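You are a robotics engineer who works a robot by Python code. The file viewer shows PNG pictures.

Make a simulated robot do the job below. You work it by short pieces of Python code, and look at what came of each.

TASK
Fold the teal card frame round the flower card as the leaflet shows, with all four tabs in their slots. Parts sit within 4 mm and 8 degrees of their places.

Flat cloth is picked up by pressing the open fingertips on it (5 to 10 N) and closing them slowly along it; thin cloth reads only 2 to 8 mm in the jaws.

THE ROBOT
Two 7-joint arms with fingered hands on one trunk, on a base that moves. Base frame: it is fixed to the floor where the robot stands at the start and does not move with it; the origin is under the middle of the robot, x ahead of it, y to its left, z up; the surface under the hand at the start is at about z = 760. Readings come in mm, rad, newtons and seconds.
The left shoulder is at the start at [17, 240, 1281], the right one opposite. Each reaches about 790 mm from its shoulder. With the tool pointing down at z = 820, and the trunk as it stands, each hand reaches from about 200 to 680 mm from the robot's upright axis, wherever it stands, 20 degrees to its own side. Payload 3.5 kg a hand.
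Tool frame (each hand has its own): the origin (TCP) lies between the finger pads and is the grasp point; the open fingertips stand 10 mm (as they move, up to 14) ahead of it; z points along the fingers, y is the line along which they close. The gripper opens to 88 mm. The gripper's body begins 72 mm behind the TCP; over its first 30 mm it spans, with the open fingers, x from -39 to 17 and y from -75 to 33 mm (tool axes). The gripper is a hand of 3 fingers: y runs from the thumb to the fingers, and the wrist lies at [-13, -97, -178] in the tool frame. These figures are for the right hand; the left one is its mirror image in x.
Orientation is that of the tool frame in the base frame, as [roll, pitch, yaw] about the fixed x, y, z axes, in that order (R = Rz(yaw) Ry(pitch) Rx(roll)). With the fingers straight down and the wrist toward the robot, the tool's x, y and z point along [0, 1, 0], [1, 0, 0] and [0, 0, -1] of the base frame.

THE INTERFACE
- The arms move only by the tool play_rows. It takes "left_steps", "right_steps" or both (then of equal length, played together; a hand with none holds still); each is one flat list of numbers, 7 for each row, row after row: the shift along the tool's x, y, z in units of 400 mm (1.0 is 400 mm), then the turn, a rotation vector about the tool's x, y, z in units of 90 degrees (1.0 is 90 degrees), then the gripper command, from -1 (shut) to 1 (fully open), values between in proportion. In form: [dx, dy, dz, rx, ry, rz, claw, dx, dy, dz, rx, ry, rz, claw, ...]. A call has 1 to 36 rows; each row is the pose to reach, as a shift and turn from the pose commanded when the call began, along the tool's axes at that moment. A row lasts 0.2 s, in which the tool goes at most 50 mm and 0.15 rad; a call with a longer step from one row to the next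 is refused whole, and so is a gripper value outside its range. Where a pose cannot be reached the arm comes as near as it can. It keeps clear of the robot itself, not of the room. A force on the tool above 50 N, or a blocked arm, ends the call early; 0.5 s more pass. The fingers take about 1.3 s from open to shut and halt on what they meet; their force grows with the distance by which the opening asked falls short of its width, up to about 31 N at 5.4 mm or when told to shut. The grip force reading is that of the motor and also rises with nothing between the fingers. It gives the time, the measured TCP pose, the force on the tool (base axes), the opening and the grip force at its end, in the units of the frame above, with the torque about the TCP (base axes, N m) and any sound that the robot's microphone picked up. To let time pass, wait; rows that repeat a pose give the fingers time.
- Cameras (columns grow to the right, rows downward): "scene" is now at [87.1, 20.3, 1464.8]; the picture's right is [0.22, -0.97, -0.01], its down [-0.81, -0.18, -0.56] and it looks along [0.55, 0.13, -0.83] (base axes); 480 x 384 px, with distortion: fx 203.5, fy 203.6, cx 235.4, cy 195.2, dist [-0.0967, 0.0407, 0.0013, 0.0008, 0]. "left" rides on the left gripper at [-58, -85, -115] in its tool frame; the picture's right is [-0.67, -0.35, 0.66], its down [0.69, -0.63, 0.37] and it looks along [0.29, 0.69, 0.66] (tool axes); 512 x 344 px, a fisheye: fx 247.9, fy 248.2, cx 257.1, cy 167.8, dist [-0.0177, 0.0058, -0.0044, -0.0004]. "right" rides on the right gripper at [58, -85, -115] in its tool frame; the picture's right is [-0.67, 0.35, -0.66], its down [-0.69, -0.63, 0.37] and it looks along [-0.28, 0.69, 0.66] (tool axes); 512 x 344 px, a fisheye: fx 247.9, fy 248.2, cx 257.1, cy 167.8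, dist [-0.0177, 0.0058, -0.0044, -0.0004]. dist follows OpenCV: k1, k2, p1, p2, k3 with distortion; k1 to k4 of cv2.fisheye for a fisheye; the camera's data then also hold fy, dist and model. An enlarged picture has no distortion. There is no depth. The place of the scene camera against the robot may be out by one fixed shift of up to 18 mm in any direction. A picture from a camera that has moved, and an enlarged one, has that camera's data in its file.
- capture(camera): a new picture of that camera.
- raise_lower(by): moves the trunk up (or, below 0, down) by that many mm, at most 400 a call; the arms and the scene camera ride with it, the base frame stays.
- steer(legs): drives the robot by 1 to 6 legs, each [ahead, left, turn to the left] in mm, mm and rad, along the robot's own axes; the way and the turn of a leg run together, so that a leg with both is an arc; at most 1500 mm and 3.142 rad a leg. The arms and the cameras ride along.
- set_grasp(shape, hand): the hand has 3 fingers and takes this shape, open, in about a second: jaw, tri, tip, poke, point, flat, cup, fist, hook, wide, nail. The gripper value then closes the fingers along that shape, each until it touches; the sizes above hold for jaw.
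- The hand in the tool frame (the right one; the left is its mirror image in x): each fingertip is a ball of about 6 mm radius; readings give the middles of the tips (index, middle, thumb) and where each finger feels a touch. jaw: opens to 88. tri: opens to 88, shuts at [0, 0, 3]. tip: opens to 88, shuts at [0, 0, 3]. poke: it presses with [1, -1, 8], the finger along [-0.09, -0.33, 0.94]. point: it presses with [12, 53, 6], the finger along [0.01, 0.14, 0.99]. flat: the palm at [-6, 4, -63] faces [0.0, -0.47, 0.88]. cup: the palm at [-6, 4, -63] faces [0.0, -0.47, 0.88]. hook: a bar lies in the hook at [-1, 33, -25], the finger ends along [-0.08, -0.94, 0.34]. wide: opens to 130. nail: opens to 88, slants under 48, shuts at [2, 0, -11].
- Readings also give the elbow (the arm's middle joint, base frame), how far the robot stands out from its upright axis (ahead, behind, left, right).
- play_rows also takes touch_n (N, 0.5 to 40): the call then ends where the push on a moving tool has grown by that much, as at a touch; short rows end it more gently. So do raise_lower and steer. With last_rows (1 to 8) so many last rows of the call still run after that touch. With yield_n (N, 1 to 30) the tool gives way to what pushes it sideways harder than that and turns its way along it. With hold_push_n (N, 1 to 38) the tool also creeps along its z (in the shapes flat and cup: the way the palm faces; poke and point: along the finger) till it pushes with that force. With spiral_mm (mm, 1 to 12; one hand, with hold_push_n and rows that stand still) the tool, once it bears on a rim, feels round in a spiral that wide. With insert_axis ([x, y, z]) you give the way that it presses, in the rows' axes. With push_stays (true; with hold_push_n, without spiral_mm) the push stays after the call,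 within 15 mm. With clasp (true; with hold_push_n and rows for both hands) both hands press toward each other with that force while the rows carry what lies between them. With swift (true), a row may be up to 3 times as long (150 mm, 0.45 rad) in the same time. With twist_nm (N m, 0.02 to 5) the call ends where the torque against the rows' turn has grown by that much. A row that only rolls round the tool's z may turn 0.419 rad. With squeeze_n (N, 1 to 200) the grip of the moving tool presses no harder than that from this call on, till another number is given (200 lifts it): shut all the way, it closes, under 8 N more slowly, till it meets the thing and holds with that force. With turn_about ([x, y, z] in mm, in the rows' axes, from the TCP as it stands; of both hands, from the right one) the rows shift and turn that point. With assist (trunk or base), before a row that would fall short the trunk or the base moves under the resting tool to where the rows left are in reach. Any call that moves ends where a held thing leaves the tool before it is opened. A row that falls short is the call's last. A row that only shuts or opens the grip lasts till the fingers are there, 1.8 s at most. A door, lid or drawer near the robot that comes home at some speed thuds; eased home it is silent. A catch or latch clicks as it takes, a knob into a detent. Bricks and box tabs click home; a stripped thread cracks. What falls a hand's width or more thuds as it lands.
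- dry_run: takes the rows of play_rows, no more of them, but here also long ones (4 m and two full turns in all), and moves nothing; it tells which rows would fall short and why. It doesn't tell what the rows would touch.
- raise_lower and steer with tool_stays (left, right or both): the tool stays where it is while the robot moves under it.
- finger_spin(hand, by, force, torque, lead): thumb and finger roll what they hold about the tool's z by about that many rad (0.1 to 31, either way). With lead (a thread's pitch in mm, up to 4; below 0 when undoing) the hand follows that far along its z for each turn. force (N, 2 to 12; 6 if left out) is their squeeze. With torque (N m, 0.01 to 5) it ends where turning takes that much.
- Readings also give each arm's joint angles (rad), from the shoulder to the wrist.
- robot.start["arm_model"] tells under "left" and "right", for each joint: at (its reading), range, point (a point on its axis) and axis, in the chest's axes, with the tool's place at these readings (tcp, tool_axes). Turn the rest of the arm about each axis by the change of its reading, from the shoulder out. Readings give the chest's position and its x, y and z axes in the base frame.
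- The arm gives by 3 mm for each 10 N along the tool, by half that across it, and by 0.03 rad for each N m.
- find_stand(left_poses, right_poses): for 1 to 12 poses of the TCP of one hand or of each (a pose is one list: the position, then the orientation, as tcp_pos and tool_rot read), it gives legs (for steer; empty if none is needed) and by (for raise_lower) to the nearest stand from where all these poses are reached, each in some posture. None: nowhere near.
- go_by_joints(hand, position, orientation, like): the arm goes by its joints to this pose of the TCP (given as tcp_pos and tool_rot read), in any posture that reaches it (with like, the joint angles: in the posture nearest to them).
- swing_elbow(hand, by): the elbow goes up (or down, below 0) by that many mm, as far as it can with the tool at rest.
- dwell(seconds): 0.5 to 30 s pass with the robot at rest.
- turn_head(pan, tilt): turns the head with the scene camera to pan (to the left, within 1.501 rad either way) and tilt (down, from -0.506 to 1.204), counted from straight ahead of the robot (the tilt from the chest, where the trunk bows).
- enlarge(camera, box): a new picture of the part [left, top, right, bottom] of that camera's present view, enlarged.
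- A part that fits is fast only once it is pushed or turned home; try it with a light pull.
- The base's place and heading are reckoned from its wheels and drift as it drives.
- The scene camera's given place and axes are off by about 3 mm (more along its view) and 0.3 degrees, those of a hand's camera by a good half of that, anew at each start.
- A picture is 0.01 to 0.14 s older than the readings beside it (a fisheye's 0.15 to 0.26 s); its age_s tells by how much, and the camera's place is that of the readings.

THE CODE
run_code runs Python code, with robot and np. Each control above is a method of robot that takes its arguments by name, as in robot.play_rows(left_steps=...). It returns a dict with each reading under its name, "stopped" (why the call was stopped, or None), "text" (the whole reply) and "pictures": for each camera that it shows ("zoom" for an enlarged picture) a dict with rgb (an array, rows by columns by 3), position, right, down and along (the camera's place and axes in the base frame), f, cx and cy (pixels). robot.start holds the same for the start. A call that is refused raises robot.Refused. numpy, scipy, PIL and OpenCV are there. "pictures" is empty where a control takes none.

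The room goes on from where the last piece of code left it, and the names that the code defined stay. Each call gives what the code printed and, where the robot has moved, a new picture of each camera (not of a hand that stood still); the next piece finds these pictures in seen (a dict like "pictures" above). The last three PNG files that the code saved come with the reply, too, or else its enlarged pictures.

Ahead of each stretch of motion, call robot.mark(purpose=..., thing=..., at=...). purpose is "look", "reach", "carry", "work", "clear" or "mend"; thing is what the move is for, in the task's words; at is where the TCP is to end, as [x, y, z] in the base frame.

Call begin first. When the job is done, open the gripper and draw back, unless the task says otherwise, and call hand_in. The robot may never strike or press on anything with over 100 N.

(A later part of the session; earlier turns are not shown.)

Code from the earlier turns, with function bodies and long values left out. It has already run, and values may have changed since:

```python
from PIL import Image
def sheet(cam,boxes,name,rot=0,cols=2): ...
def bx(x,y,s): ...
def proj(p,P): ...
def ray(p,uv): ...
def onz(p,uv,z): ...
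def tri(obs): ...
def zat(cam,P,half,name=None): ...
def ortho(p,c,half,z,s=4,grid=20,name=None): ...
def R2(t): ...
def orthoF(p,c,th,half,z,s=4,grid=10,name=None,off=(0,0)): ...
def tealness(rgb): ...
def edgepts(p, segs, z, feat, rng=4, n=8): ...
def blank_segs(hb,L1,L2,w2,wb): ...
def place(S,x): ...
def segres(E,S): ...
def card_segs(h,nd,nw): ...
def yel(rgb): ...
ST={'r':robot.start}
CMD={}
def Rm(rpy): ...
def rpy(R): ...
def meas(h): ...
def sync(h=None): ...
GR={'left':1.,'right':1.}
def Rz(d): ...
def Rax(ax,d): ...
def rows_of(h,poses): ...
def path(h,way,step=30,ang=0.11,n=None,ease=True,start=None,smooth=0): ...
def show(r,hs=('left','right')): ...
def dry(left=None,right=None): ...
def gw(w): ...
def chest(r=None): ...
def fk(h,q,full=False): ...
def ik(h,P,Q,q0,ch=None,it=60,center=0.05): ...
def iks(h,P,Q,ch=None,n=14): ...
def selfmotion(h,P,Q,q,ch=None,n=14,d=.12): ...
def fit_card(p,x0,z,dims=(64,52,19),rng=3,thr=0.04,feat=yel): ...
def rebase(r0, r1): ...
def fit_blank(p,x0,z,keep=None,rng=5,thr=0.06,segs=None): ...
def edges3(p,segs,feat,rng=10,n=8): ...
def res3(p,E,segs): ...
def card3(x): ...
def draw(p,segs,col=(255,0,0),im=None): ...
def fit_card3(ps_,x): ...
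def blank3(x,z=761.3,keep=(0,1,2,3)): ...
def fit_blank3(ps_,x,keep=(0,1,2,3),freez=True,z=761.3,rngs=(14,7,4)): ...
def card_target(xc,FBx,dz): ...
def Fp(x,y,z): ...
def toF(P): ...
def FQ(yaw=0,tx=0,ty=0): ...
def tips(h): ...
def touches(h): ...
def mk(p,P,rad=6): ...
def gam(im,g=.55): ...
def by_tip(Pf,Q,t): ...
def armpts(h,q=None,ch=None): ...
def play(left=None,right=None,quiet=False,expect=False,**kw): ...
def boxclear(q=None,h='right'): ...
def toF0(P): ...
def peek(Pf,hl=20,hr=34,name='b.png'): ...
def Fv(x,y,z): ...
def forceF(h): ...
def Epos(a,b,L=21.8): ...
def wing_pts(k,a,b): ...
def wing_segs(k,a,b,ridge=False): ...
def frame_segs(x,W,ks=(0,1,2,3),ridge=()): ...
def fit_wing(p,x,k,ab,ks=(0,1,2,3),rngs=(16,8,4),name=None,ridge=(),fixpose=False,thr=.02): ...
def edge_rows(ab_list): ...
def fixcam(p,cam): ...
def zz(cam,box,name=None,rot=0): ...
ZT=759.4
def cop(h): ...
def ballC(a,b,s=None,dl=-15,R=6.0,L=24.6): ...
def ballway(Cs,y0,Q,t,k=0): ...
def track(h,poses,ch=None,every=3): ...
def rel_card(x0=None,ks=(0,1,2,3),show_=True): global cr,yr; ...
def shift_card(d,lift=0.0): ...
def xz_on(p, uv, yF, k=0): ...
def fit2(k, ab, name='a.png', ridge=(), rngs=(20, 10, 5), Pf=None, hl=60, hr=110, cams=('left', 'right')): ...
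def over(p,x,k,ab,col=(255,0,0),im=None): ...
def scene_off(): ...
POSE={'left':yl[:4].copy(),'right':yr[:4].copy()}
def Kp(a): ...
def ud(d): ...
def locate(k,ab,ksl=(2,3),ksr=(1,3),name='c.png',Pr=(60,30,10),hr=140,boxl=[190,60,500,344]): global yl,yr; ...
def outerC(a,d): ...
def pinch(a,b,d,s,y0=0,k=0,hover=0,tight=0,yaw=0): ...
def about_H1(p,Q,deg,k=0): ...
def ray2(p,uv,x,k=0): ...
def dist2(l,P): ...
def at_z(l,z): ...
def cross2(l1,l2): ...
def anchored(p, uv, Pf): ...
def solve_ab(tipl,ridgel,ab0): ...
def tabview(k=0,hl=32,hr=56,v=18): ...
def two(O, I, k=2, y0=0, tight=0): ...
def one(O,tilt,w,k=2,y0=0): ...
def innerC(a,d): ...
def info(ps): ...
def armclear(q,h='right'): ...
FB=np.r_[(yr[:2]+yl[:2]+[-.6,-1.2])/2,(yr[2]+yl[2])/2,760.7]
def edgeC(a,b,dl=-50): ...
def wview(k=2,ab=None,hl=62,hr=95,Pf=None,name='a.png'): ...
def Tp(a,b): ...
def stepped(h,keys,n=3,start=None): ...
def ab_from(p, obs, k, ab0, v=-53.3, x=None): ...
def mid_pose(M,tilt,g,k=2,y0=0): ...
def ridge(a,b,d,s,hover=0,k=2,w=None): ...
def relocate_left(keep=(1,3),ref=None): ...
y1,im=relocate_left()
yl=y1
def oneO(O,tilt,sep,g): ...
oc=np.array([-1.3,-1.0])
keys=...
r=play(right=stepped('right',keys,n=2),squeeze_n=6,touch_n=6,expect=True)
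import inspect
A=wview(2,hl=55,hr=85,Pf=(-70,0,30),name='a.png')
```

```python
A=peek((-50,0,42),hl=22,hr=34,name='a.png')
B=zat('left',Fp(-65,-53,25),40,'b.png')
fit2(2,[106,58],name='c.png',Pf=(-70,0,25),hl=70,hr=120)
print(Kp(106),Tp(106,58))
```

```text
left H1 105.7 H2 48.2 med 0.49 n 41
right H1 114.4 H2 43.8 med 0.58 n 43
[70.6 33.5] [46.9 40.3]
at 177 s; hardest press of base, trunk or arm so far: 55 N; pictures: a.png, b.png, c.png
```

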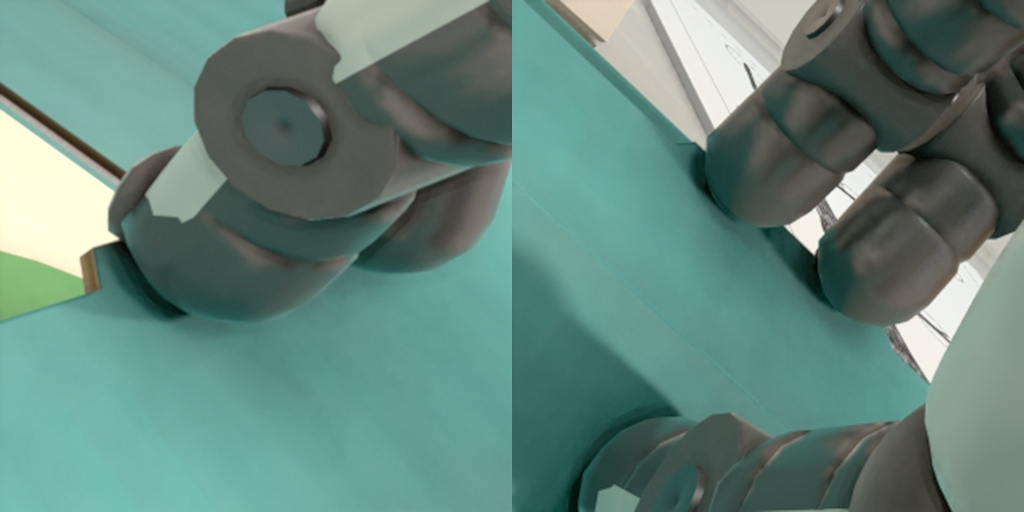

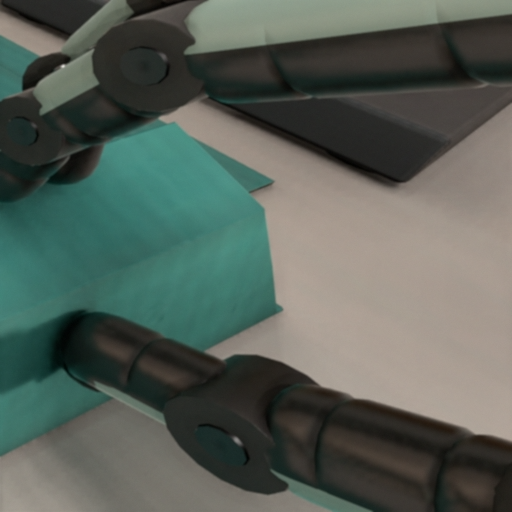

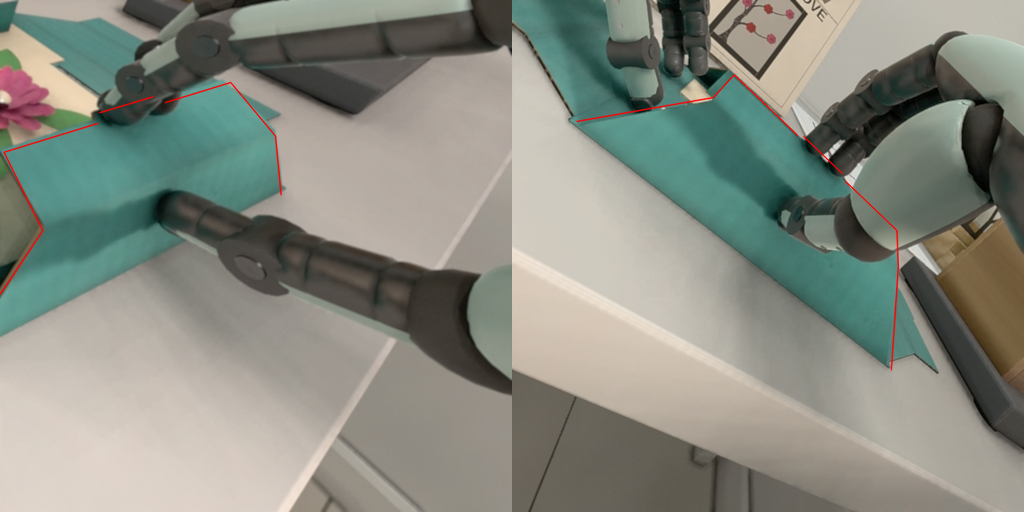

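```python
g=GR['right']
keys=[mid_pose(np.array(M),t,g,y0=1) for M,t in [((62.6,32.4),-32),((62.1,30.3),-24),((62.0,28.3),-17),((62.0,26.4),-11)]]
rows=path('right',keys,n=10)
info(rows[::3]+[rows[-1]])
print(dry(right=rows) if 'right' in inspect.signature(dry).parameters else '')
```

```text
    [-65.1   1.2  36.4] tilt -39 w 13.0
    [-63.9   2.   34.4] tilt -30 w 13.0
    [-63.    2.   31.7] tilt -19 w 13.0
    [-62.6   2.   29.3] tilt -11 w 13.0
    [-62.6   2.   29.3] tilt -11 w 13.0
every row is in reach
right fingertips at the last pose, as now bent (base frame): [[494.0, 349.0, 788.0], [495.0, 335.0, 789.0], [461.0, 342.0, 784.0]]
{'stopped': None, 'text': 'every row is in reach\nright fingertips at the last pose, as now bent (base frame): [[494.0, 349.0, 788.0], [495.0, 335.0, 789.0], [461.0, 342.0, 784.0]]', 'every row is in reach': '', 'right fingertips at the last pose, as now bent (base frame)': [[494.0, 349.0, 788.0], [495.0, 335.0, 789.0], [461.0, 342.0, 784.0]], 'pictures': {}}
at 177 s; hardest press of base, trunk or arm so far: 55 N; pictures: scene
```

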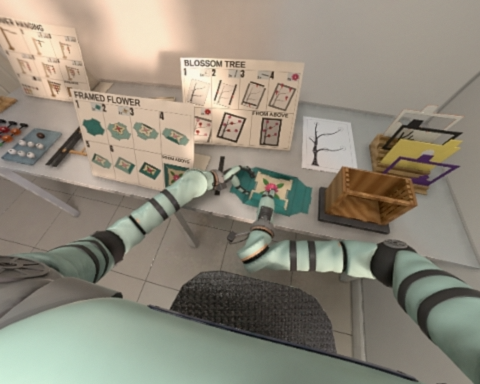

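```python
keys=[mid_pose(np.array(M),t,g,y0=0) for M,t in [((62.6,32.4),-32),((62.1,30.3),-24),((62.0,28.3),-17),((62.0,26.4),-11)]]
rows=path('right',keys,n=10)
robot.mark(purpose='work',thing='near wing of the teal card frame',at=list(rows[-1][0]))
r=play(right=rows)
print(tips('right'));print(touches('right'));print(forceF('right'),r['right_gripper_width'],r['right_grasp_force'])
fit2(2,[108,100],name='a.png',Pf=(-70,0,25),hl=70,hr=120)
peek((-52,0,28),hl=26,hr=40,name='b.png');
```

```text
right tcp [474.1 343.  795.4] err [-1.5  1.4 -0.4] rot err 0.010 F [-1.7, 0.0, 0.2] w 14.1 gf 5.7
t 178.1 stopped stopped in row 2 (right hand): the held thing left the tool; the commanded pose is now the measured one ['left_touch: [-, [12.9, 33.3, 10.2], [3.5, -38.5, 9.1]]', 'right_touch: [-, -, [2.5, -10.4, 9.3]]', "right joints allow a turn about the tool's z of: [0.873, -2.618]", 'hardest press of base, trunk or arm so far: 55 N', 'stops so far: 2', 'stopped in row 2 (right hand): the held thing left the tool; the commanded pose is now the measured one']
box clearance 118
Traceback (most recent call last):
  File "code109", line 4, in <module>
    r=play(right=rows)
  File "code34", line 10, in play
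    if r['stopped'] and not (expect and 'as much as was asked' in r['stopped']): raise RuntimeError('STOP: '+r['stopped'])
                                                                                 ^^^^^^^^^^^^^^^^^^^^^^^^^^^^^^^^^^^^^^^^^
RuntimeError: STOP: stopped in row 2 (right hand): the held thing left the tool; the commanded pose is now the measured one
at 178 s; hardest press of base, trunk or arm so far: 55 N; pictures: scene, right
```

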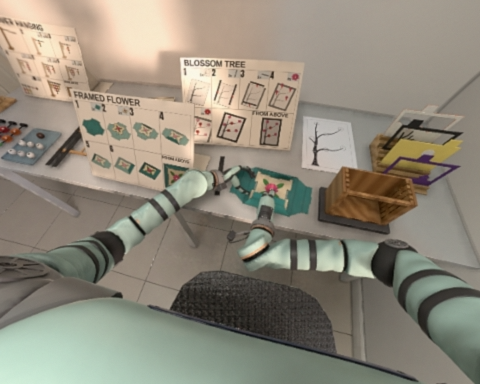

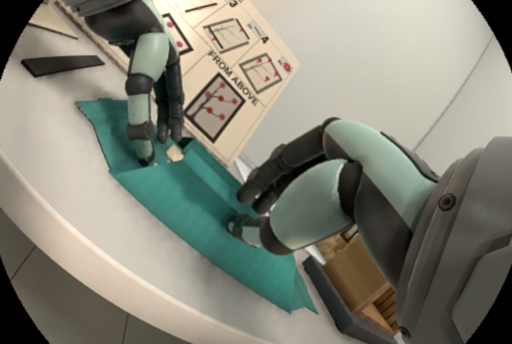

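```python
print(tips('right'));print(touches('right'));print(forceF('right'));info([(*CMD['right'],GR['right'])])
fit2(2,[112,55],name='a.png',Pf=(-70,0,25),hl=70,hr=120)
peek((-52,0,38),hl=26,hr=40,name='b.png');
```

```text
[[-58.9   7.5  40.2]
 [-55.4  -5.8  41. ]
 [-72.9   2.2  29.7]]
[[-68.7   4.9  22.2]]
(array([-1.7,  0. ]), 0.2)
    [-66.6   2.4  36. ] tilt -39 w 13.0
left H1 117.2 H2 49.7 med 0.57 n 51
right H1 124.0 H2 45.0 med 0.35 n 46
at 178 s; hardest press of base, trunk or arm so far: 55 N; pictures: a.png, b.png
```

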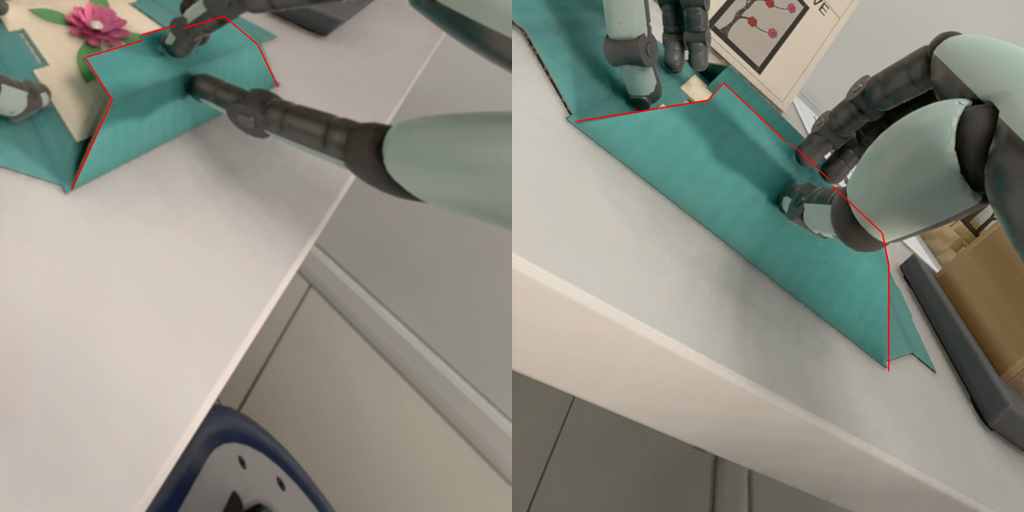

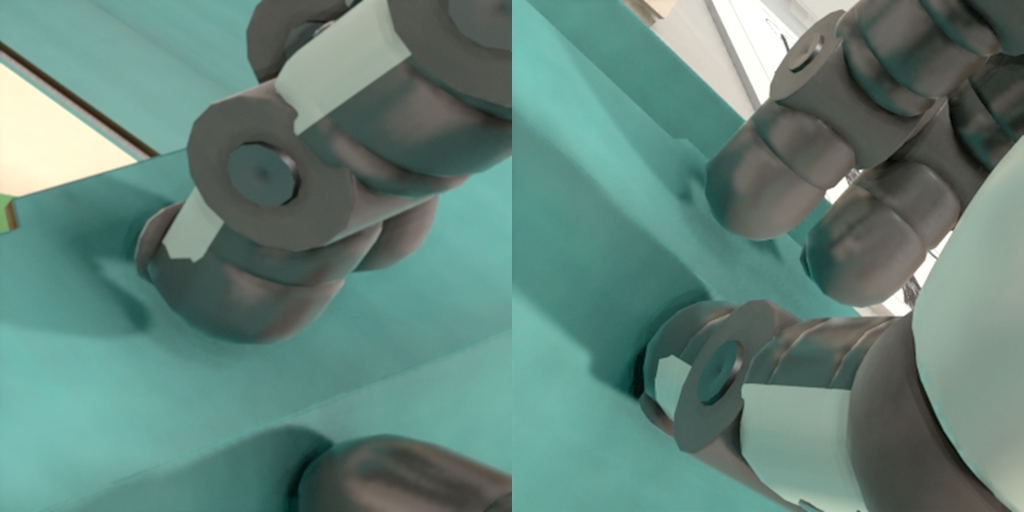

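```python
c=robot.capture(camera='left');print([k for k in c.keys()])
r=robot.dwell(seconds=.5);ST['r']=r
print(tips('right'));print(touches('right'));print(forceF('right'),r['right_gripper_width'],r['right_grasp_force'],r['right_ft_torque']);info([(*meas('right'),GR['right'])])
print(r['right_fingertips'],r['right_touch'])
```

```text
['stopped', 'text', 'taken', 'pictures']
[[-55.2   7.3  42. ]
 [-55.2  -6.   41.1]
 [-75.    1.7  25.1]]
[[-71.1   2.9  22.6]]
(array([-0.9, -0.1]), 0.9) 12.3 0.0 [0.0, 0.02, -0.03]
    [-66.4   2.2  36.1] tilt -39 w 13.0
[[5.1, 12.4, 2.6], [-8.2, 11.8, 3.2], [-0.5, -13.6, 3.0]] [None, None, [0.7, -12.2, 7.4]]
at 179 s; hardest press of base, trunk or arm so far: 55 N; pictures: scene
```

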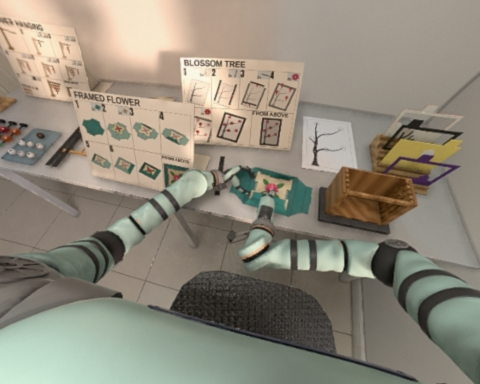

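```python
O=np.array([75.0,25.0])
def seg(O,t0,t1,sep0,sep1,g,n,y0=0.5): 
    out=[]
    for a in np.arange(1,n+1)/n:
        t=np.radians(t0+(t1-t0)*a);sep=sep0+(sep1-sep0)*a
        M=np.array(O)+np.array([-np.cos(t),-np.sin(t)])*sep/2;out.append(mid_pose(M,np.degrees(t),g,y0=y0))
    return out
rows=seg(O,-39,-6,25.8,25.8,gw(13),8)
info([rows[0],rows[-1]])
robot.mark(purpose='work',thing='near wing of the teal card frame',at=list(rows[-1][0]))
r=play(right=rows)
print(tips('right'));print(touches('right'));print(forceF('right'),r['right_gripper_width'],r['right_grasp_force'])
fit2(2,[116,98],name='a.png',Pf=(-65,0,25),hl=62,hr=120,cams=('left',))
peek((-52,0,22),hl=26,hr=40,name='b.png');
```

```text
[-66.1   1.5  34.8] tilt -35 w 13.0
    [-62.5   1.5  29.3] tilt -6 w 13.0
right tcp [477.8 341.1 790.3] err [-0.4 -1.1  1.6] rot err 0.006 F [0.6, 0.7, 1.0] w 12.7 gf 0.1
t 180.7 stopped None ['left_touch: [-, [12.4, 34.2, 9.9], [4.0, -36.3, 8.6]]', 'right_touch: [-, [-12.5, 9.9, 10.1], -]', "right joints allow a turn about the tool's z of: [0.873, -3.84]", 'hardest press of base, trunk or arm so far: 55 N', 'stops so far: 2']
box clearance 78
[[-50.4   5.6  29.6]
 [-49.6  -8.7  30. ]
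 [-75.9   0.5  26.3]]
[[-52.  -12.   21.8]]
(array([0.6, 0.7]), 1.0) 12.7 0.1
left H1 117.3 H2 91.1 med 0.31 n 28
at 181 s; hardest press of base, trunk or arm so far: 55 N; pictures: scene, right, a.png, b.png
```

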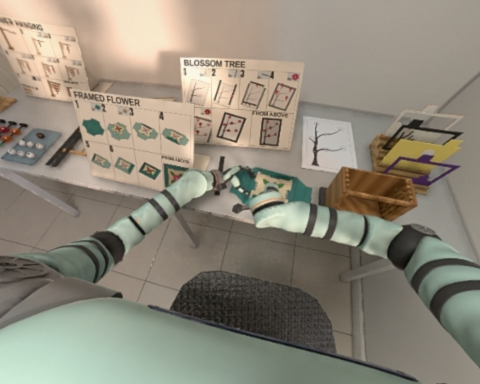

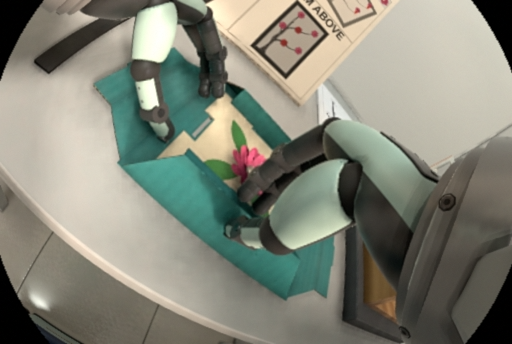

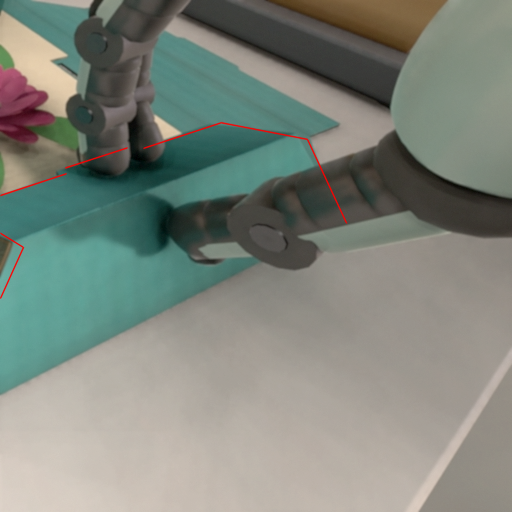

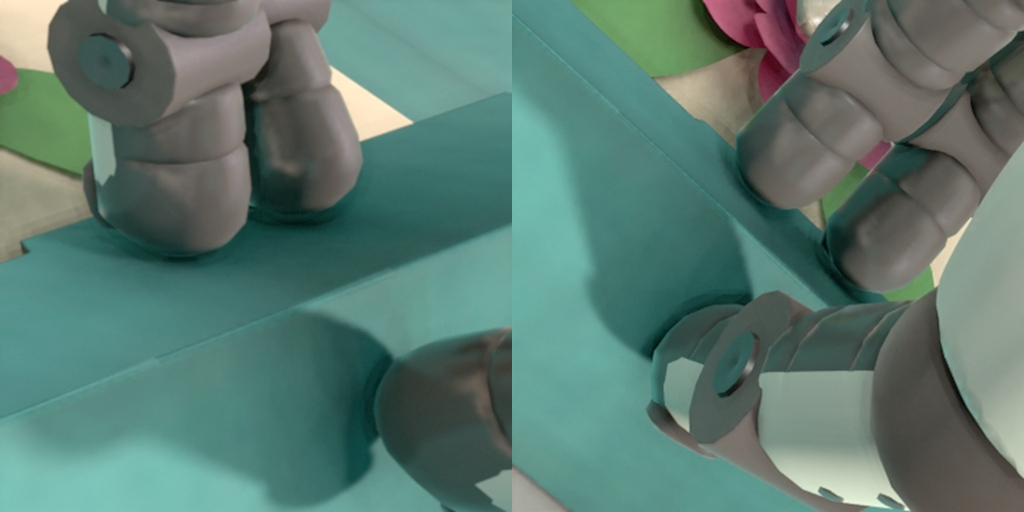

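```python
keys=[mid_pose(np.array([62.6,25.0]),1.5,gw(9.9),y0=0.5),mid_pose(np.array([64.2,23.0]),12.6,gw(6.8),y0=0.5)]
rows=stepped('right',keys,n=4)
robot.mark(purpose='work',thing='near wing of the teal card frame',at=list(rows[-1][0]))
r=play(right=rows)
print(tips('right'));print(touches('right'));print(forceF('right'),r['right_gripper_width'],r['right_grasp_force'])
fit2(2,[117,130],name='a.png',Pf=(-60,10,20),hl=70,hr=120,cams=('left','right'))
peek((-58,40,14),hl=36,hr=40,name='b.png');
```

```text
right tcp [477.6 342.6 785.8] err [0.4 0.4 0.5] rot err 0.001 F [0.7, -0.5, 1.5] w 11.2 gf 5.4
t 182.9 stopped None ['left_touch: [-, [12.6, 34.4, 9.6], [4.4, -38.4, 8.2]]', 'right_touch: [[5.1, 5.6, 4.8], [-12.5, 7.0, 6.9], [-0.4, -2.4, 3.1]]', "right joints allow a turn about the tool's z of: [0.873, -2.618]", 'hardest press of base, trunk or arm so far: 55 N', 'stops so far: 2']
box clearance 59
[[-54.1   7.2  22.3]
 [-53.7  -7.2  21.3]
 [-70.7   1.4  26.3]]
[[-58.7   7.   20.5]
 [-57.7 -10.6  18.1]
 [-66.1   1.5  23.9]]
(array([ 0.7, -0.5]), 1.5) 11.2 5.4
left H1 123.2 H2 121.9 med 0.35 n 45
right H1 133.1 H2 114.5 med 0.65 n 54
at 183 s; hardest press of base, trunk or arm so far: 55 N; pictures: scene, right, a.png, b.png
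```

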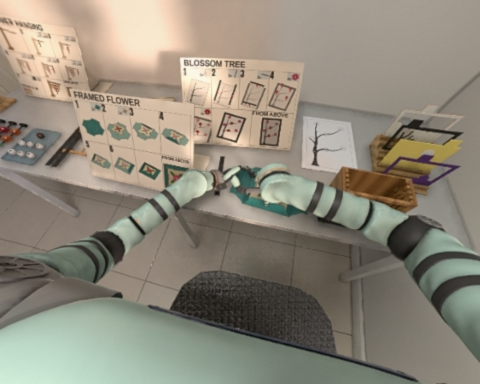

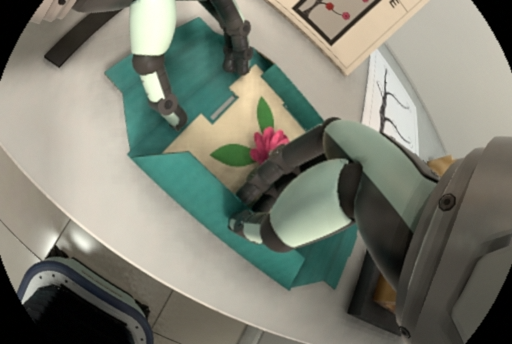

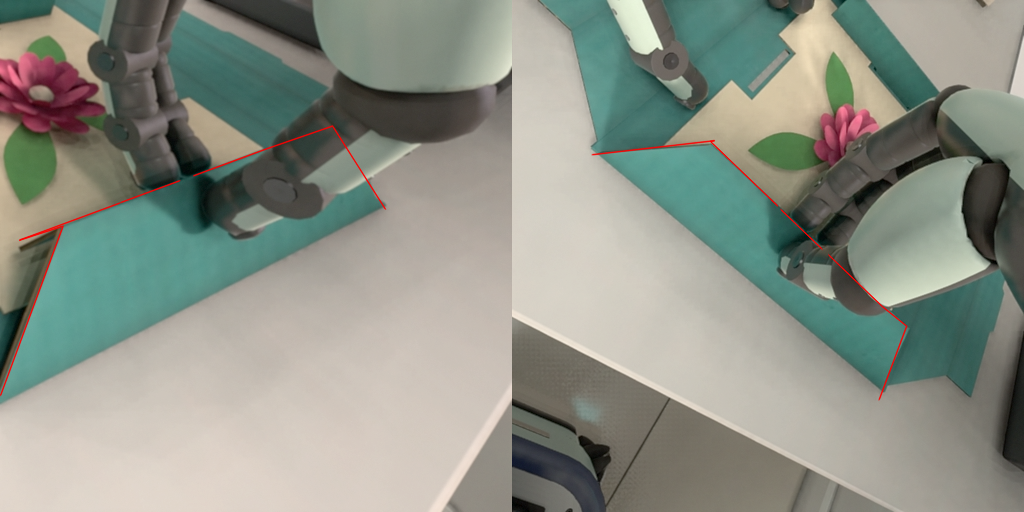

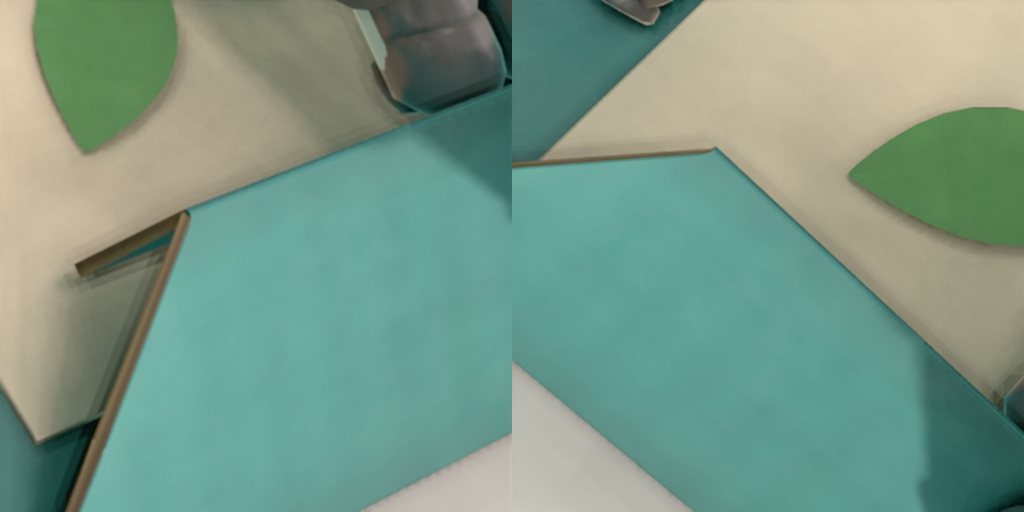

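```python
pe=zat('left',Fp(-66,62,12),44)
Image.fromarray(gam(pe['rgb'],.7)).resize((1024,1024),Image.BICUBIC).save('a.png')
print(pe['rgb'].shape,POSE,FB)
```

```text
(512, 512, 3) {'left': array([539.7, 342.5,   0. , 760.6]), 'right': array([535.5, 340.2,   0. , 762.7])} [540.7 342.5   0.  760.7]
at 183 s; hardest press of base, trunk or arm so far: 55 N; pictures: a.png
```

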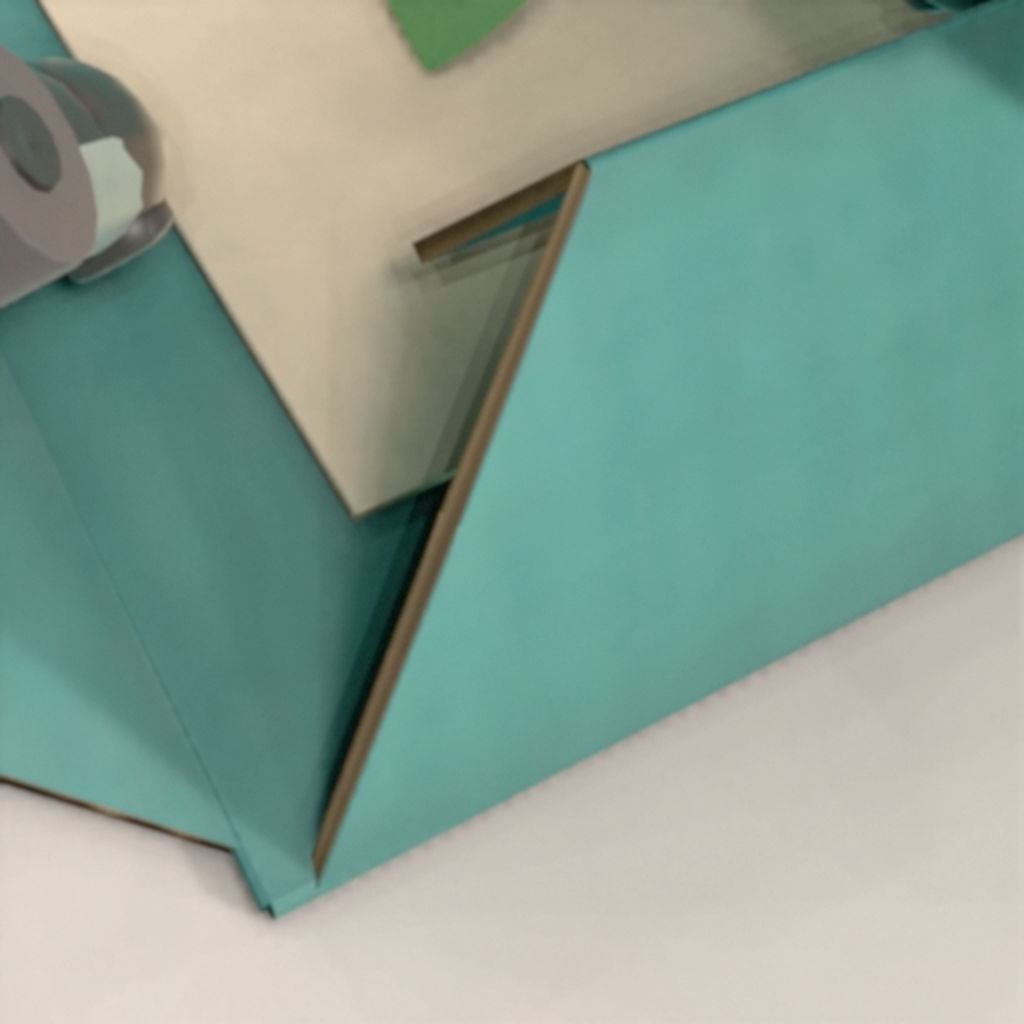

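```python
np.set_printoptions(precision=2,suppress=True)
ab=ab_from(pe,{'H':(318/2,878/2),'K':(581/2,165/2),'E':(420/2,252/2)},2,[123,122])
print(Kp(ab[0]),Tp(*ab))
for a,b in [(123,122),(124,125),(124,128)]: print(a,b,Kp(a),Tp(a,b),ballC(a,b,9),outerC(a,7))
print(FB,ZT)
```

```text
H1 122.9 H2 127.6 shift [-3.86  8.42] res [-0.36  0.84  0.68 -1.   -0.32  0.16]
[61.42 29.36] [53.21  6.17]
123 122 [61.37 29.33] [50.98  7.04] [51.54 23.99] [70.76 27.08]
124 125 [60.88 29.  ] [52.06  6.04] [51.44 22.98] [70.3  26.92]
124 128 [60.88 29.  ] [53.27  5.61] [51.77 22.5 ] [70.3  26.92]
[540.72 342.46   0.03 760.7 ] 759.4
at 183 s; hardest press of base, trunk or arm so far: 55 N; pictures: none, as the robot has not moved
```

```python
p,Q=CMD['right'];g=GR['right']
rows=[(*about_H1(p,Q,d,k=2),g) for d in (1.3,2.6,3.5,3.5)]
info([rows[-1]])
r=play(right=rows,squeeze_n=7.2)
print(tips('right'));print(touches('right'));print(forceF('right'),r['right_gripper_width'],r['right_grasp_force'])
pe=zat('left',Fp(-66,62,12),44)
Image.fromarray(gam(pe['rgb'],.7)).resize((1024,1024),Image.BICUBIC).save('a.png')
```

```text
[-62.03   1.5   24.88] tilt 16 w 6.8
right tcp [477.8 341.9 785.3] err [-0.87 -0.3   1.02] rot err 0.004 F [-0.2, 1.0, -0.2] w 11.2 gf 5.5
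t 184.0 stopped None ['left_touch: [-, [13.0, 34.5, 10.4], [3.8, -37.4, 9.2]]', 'right_touch: [[5.1, 4.9, 5.4], [-11.5, 6.4, 8.8], [-0.3, -4.7, 3.4]]', "right joints allow a turn about the tool's z of: [0.873, -2.443]", 'hardest press of base, trunk or arm so far: 55 N', 'stops so far: 2']
box clearance 55
[[-54.33   6.16  21.44]
 [-54.13  -7.94  20.53]
 [-70.51   0.7   26.23]]
[[-59.72   6.35  19.36]
 [-59.18 -10.25  15.64]
 [-68.37   0.91  23.94]]
(array([-0.17,  1.01]), -0.2) 11.2 5.5
at 184 s; hardest press of base, trunk or arm so far: 55 N; pictures: scene, right, a.png
```

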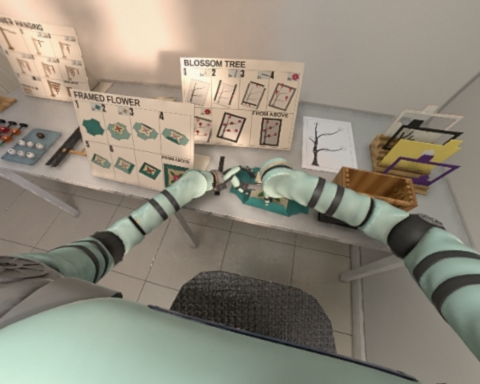

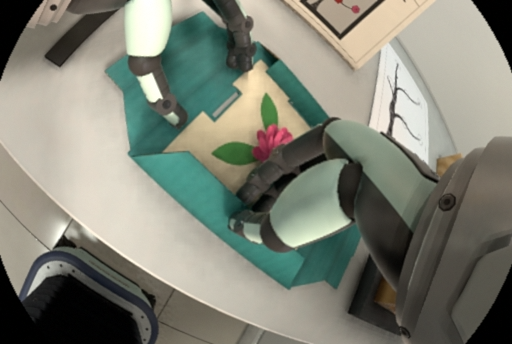

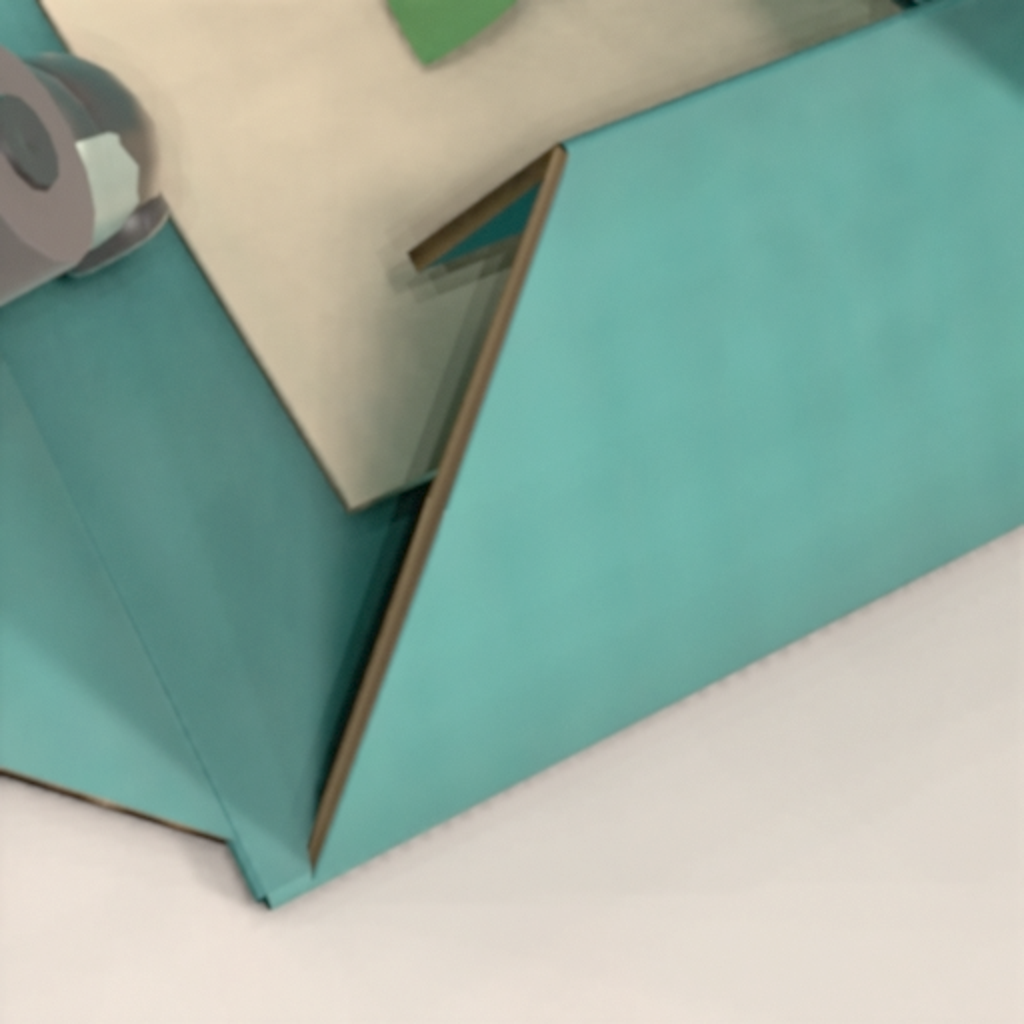

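```python
ab=ab_from(pe,{'H':(314/2,870/2),'K':(559/2,149/2),'E':(414/2,262/2)},2,[123,122])
print(Kp(ab[0]),Tp(*ab))
def landing(b): return 80-np.sqrt(34.2**2+24.6**2+2*34.2*24.6*np.cos(np.radians(b)))
print(landing(ab[1]))
```

```text
H1 125.4 H2 129.5 shift [-5.82  7.58] res [-0.32  0.72  0.36 -0.74 -0.04  0.02]
[60.2  28.53] [53.79  4.78]
53.46529646197512
at 184 s; hardest press of base, trunk or arm so far: 55 N; pictures: none, as the robot has not moved
```

```python
p,Q=CMD['right'];g=gw(3.6)
rows=[(*about_H1(p,Q,d,k=2),g) for d in (.7,1.4,2,2)]
r=play(right=rows,squeeze_n=6.9)
print(tips('right'));print(touches('right'));print(forceF('right'),r['right_gripper_width'],r['right_grasp_force'])
pe=zat('left',Fp(-66,62,12),44)
Image.fromarray(gam(pe['rgb'],.7)).resize((1024,1024),Image.BICUBIC).save('a.png')
```

```text
right tcp [479.6 341.3 784. ] err [ 0.1  -0.93  0.37] rot err 0.001 F [1.0, -0.1, 1.7] w 11.3 gf 4.6
t 185.2 stopped None ['left_touch: [-, [12.5, 34.0, 10.0], [4.0, -37.8, 9.6]]', 'right_touch: [[5.4, 4.9, 4.2], [-11.2, 7.3, 7.4], [-0.2, -3.6, 2.6]]', "right joints allow a turn about the tool's z of: [0.873, -2.269]", 'hardest press of base, trunk or arm so far: 55 N', 'stops so far: 2']
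box clearance 53
[[-52.69   5.47  19.84]
 [-52.54  -8.63  18.97]
 [-68.72   0.07  25.19]]
[[-57.77   5.97  19.08]
 [-56.47 -10.63  15.31]
 [-65.35   0.37  23.25]]
(array([ 1.  , -0.13]), 1.7) 11.3 4.6
at 185 s; hardest press of base, trunk or arm so far: 55 N; pictures: scene, a.png
```

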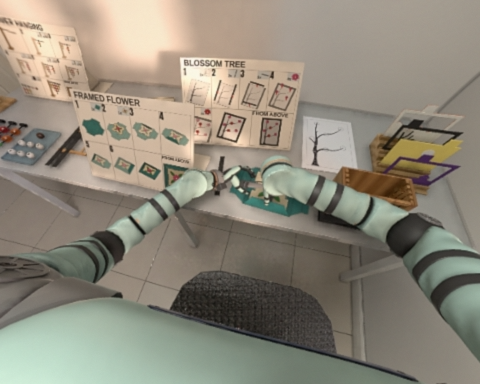

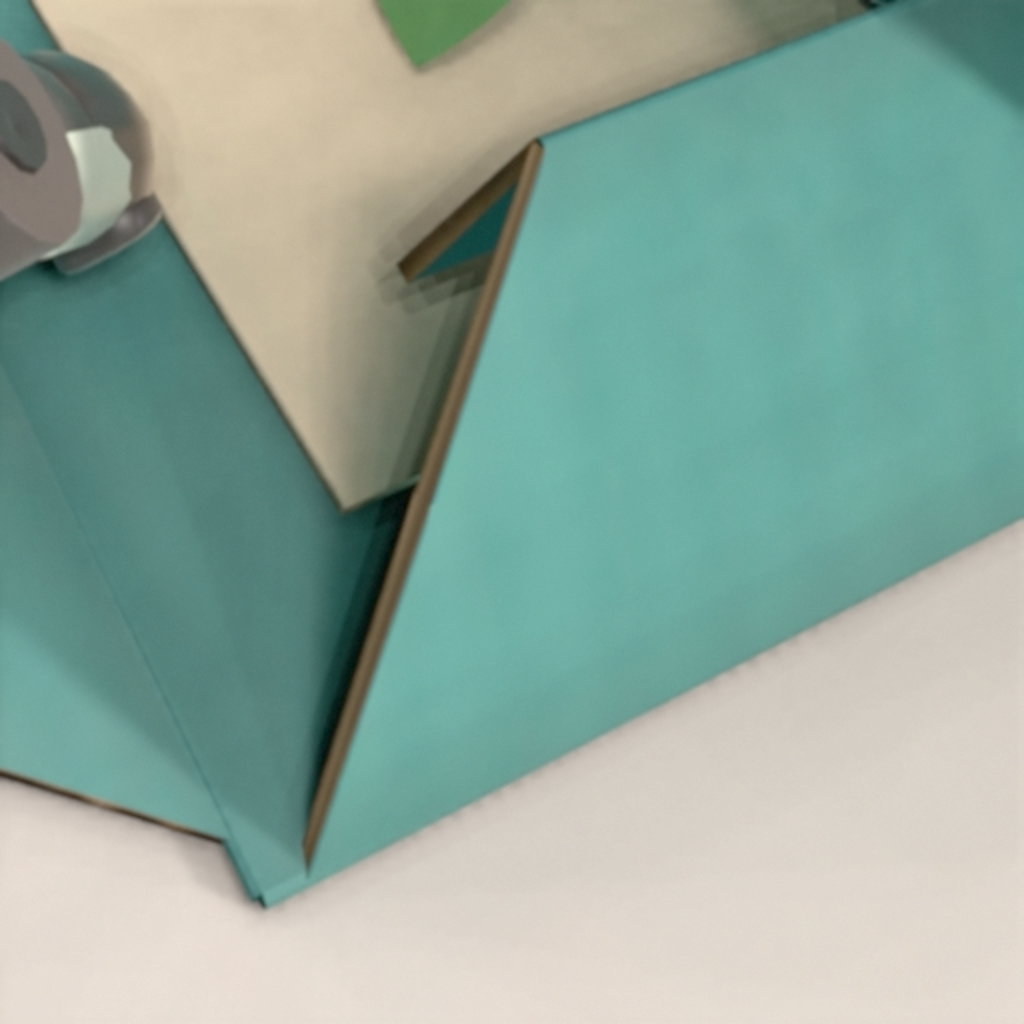

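```python
ab=ab_from(pe,{'H':(307/2,868/2),'K':(535/2,144/2),'E':(404/2,273/2)},2,[123,122])
print(Kp(ab[0]),Tp(*ab),landing(ab[1]))
print(r['text'])
```

```text
H1 127.5 H2 131.0 shift [-6.21  3.83] res [-0.58  1.4   0.6  -1.41 -0.02  0.01]
[59.17 27.78] [54.28  3.67] 54.10076622953834
clock: 185.2
left_tcp_pos: [531.2, 416.2, 773.3]
left_tool_rot: [2.988, 0.851, 1.477]
left_contact_force: [0.8, 0.2, 12.2]
left_still pressing with: 12
left_ft_torque: [-0.03, 0.14, 0.08]
left_gripper_width: 56.6
left_grasp_force: 0.0
left_shape: jaw
left_fingertips: [[-4.9, 33.2, 4.1], [9.4, 34.7, 2.7], [-0.4, -34.7, 3.0]]
left_touch: [-, [12.5, 34.0, 10.0], [4.0, -37.8, 9.6]]
left_joint angles: [0.375, 0.476, -0.527, 1.491, 1.328, -0.586, 0.433]
left_elbow: [154.8, 652.3, 919.8]
right_tcp_pos: [479.6, 341.3, 784.0]
right_tool_rot: [-2.826, 0.001, 1.6]
right_contact_force: [1.0, -0.1, 1.7]
right_ft_torque: [0.02, 0.01, -0.01]
right_gripper_width: 11.3
right_grasp_force: 4.6
right_shape: jaw
right_fingertips: [[4.9, 9.5, 1.9], [-9.2, 9.9, 2.7], [-0.5, -7.4, 1.8]]
right_touch: [[5.4, 4.9, 4.2], [-11.2, 7.3, 7.4], [-0.2, -3.6, 2.6]]
right_joint angles: [0.984, 0.347, -1.154, 1.567, 1.18, -1.836, 1.997]
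right_elbow: [379.5, 45.3, 1003.6]
right joints allow a turn about the tool's z of: [0.873, -2.269]
trunk travel left (down, up): [-256.0, 199.0]
robot x, y, heading: [46.1, 279.4, 0.136]
stands out: [560.0, 247.0, 433.0, 334.0]
chest position: [50.7, 277.9, 1179.4]
chest axes: [[0.985, 0.1353, -0.107], [-0.1362, 0.9907, -0.0005], [0.1059, 0.015, 0.9943]]
head pan, tilt: [0.223, 0.948]
hardest press of base, trunk or arm so far: 55 N
stops so far: 2
at 185 s; hardest press of base, trunk or arm so far: 55 N; pictures: none, as the robot has not moved
```

```python
p,Q=CMD['right'];g=GR['right']
def roll_about(p,Q,Pf,deg,k=2):
    ax=Fv(*(R2(k*np.pi/2)@[0,-1]),0);piv=Fp(*Pf);Rr=Rax(ax,deg);return piv+Rr@(p-piv),Rr@Q
th=tips('right')[2]
rows=[]
for a in (.33,.66,1,1):
    p1,Q1=roll_about(p,Q,th,5*a)
    p1=p1+Fv(-.45,0,-.55)*a
    rows.append((*about_H1(p1,Q1,1.0*a,k=2),g))
info([(p,Q,g),rows[-1]])
r=play(right=rows)
print(tips('right'));print(touches('right'));print(forceF('right'),r['right_gripper_width'],r['right_grasp_force'])
pe=zat('left',Fp(-66,62,12),44)
Image.fromarray(gam(pe['rgb'],.7)).resize((1024,1024),Image.BICUBIC).save('a.png')
```

```text
[-61.2    1.5   24.23] tilt 18 w 3.6
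    [-61.37   1.5   22.71] tilt 24 w 3.6
right tcp [479.8 343.  783.1] err [0.47 0.78 0.99] rot err 0.006 F [1.5, -0.5, 2.6] w 9.2 gf 6.9
t 186.4 stopped None ['left_touch: [-, [13.0, 34.0, 9.8], [4.0, -37.7, 9.1]]', 'right_touch: [[5.5, 5.2, 3.8], [-10.1, 5.1, 5.0], [-0.1, -2.2, 3.7]]', "right joints allow a turn about the tool's z of: [1.396, -2.094]", 'hardest press of base, trunk or arm so far: 55 N', 'stops so far: 2']
box clearance 47
[[-53.31   7.22  17.4 ]
 [-52.88  -7.58  16.71]
 [-67.14   2.24  25.61]]
[[-57.69   7.8   18.14]
 [-58.22  -7.79  17.01]
 [-64.39   2.17  21.21]]
(array([ 1.49, -0.54]), 2.6) 9.2 6.9
at 186 s; hardest press of base, trunk or arm so far: 55 N; pictures: scene, right, a.png
```

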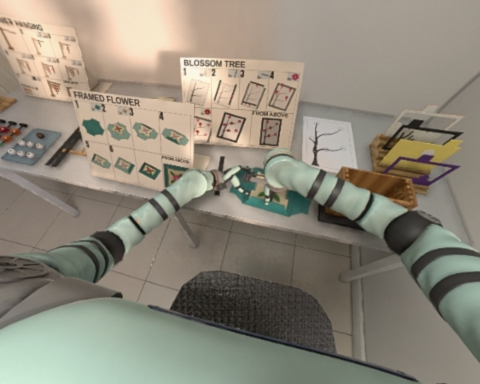

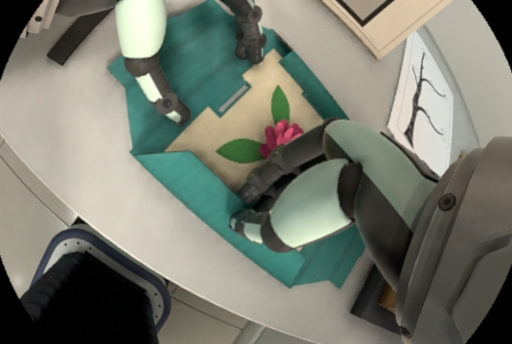

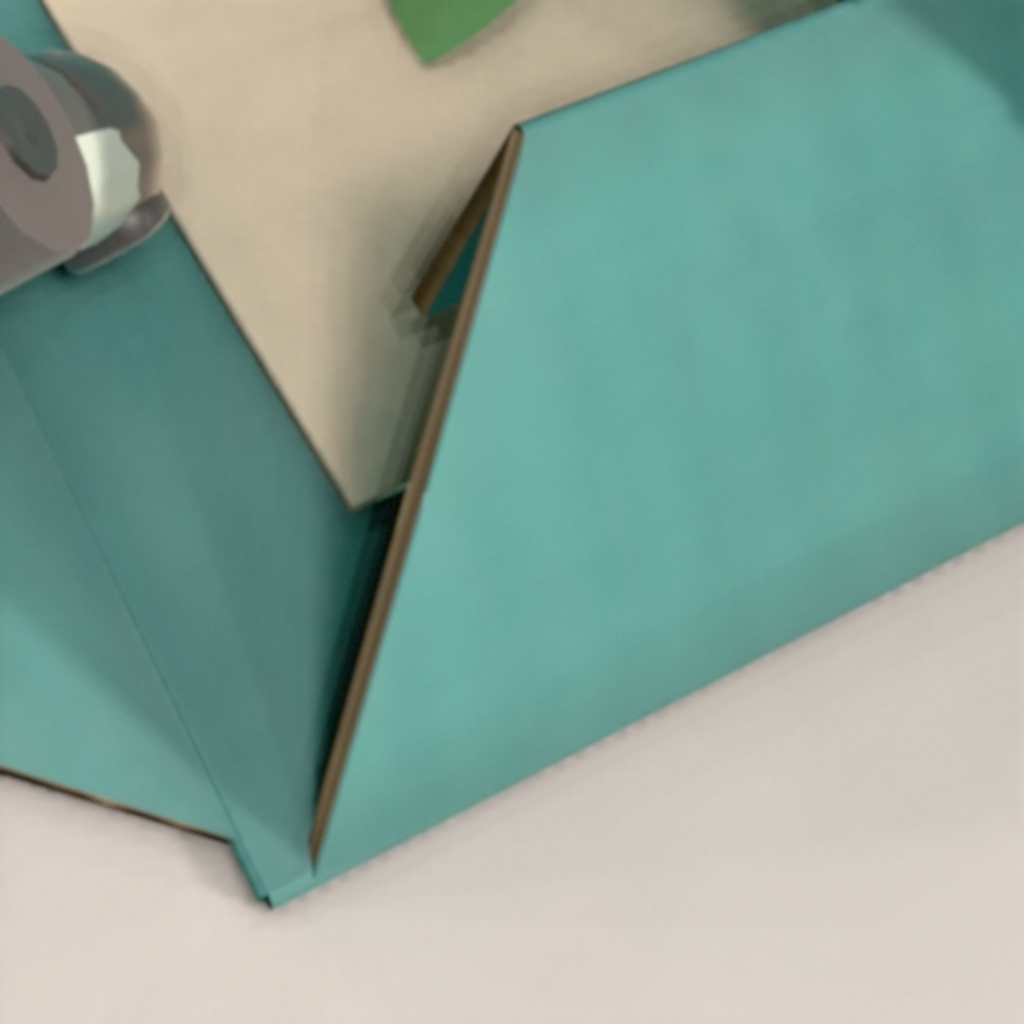

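```python
ab=ab_from(pe,{'H':(314/2,868/2),'K':(516/2,129/2),'E':(421/2,306/2)},2,[130,138])
print(Kp(ab[0]),Tp(*ab),landing(ab[1]))
```

```text
H1 131.6 H2 136.1 shift [-5.56  5.79] res [ 0.17 -0.18  0.32 -0.14 -0.49  0.32]
[57.27 26.21] [56.28  1.63] 56.2645212698435
at 186 s; hardest press of base, trunk or arm so far: 55 N; pictures: none, as the robot has not moved
```

```python
p,Q=CMD['right'];g=GR['right']
rows=[(about_H1(p,Q,d,k=2)[0],about_H1(p,Q,d*.4,k=2)[1],g) for d in (2,4,6,7.5,7.5)]
info([rows[-1]])
r=play(right=rows)
print([l for l in r['text'].split('\n') if 'heard' in l])
print(tips('right'));print(touches('right'));print(forceF('right'),r['right_gripper_width'],r['right_grasp_force'])
pe=zat('left',Fp(-66,62,12),44)
Image.fromarray(gam(pe['rgb'],.7)).resize((1024,1024),Image.BICUBIC).save('a.png')
```

```text
[-58.65   1.5   20.09] tilt 27 w 3.6
right tcp [481.2 342.3 781.3] err [-0.85  0.    1.81] rot err 0.006 F [-1.7, 0.2, 4.6] w 7.9 gf 6.7
t 188.1 stopped None ['left_touch: [-, [12.7, 32.9, 10.6], [3.9, -36.5, 8.9]]', 'right_touch: [[5.2, 2.7, 4.1], [-9.5, 2.8, 3.8], [0.7, -3.6, 3.3]]', "right joints allow a turn about the tool's z of: [1.222, -1.92]", 'hardest press of base, trunk or arm so far: 55 N', 'stops so far: 2']
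box clearance 44
[]
[[-53.81   6.84  18.1 ]
 [-53.05  -7.66  17.1 ]
 [-67.67   1.3   23.01]]
[[-58.96   6.72  17.01]
 [-58.68  -7.98  17.26]
 [-64.2    2.21  20.58]]
(array([-1.69,  0.25]), 4.6) 7.9 6.7
at 188 s; hardest press of base, trunk or arm so far: 55 N; pictures: scene, a.png
```

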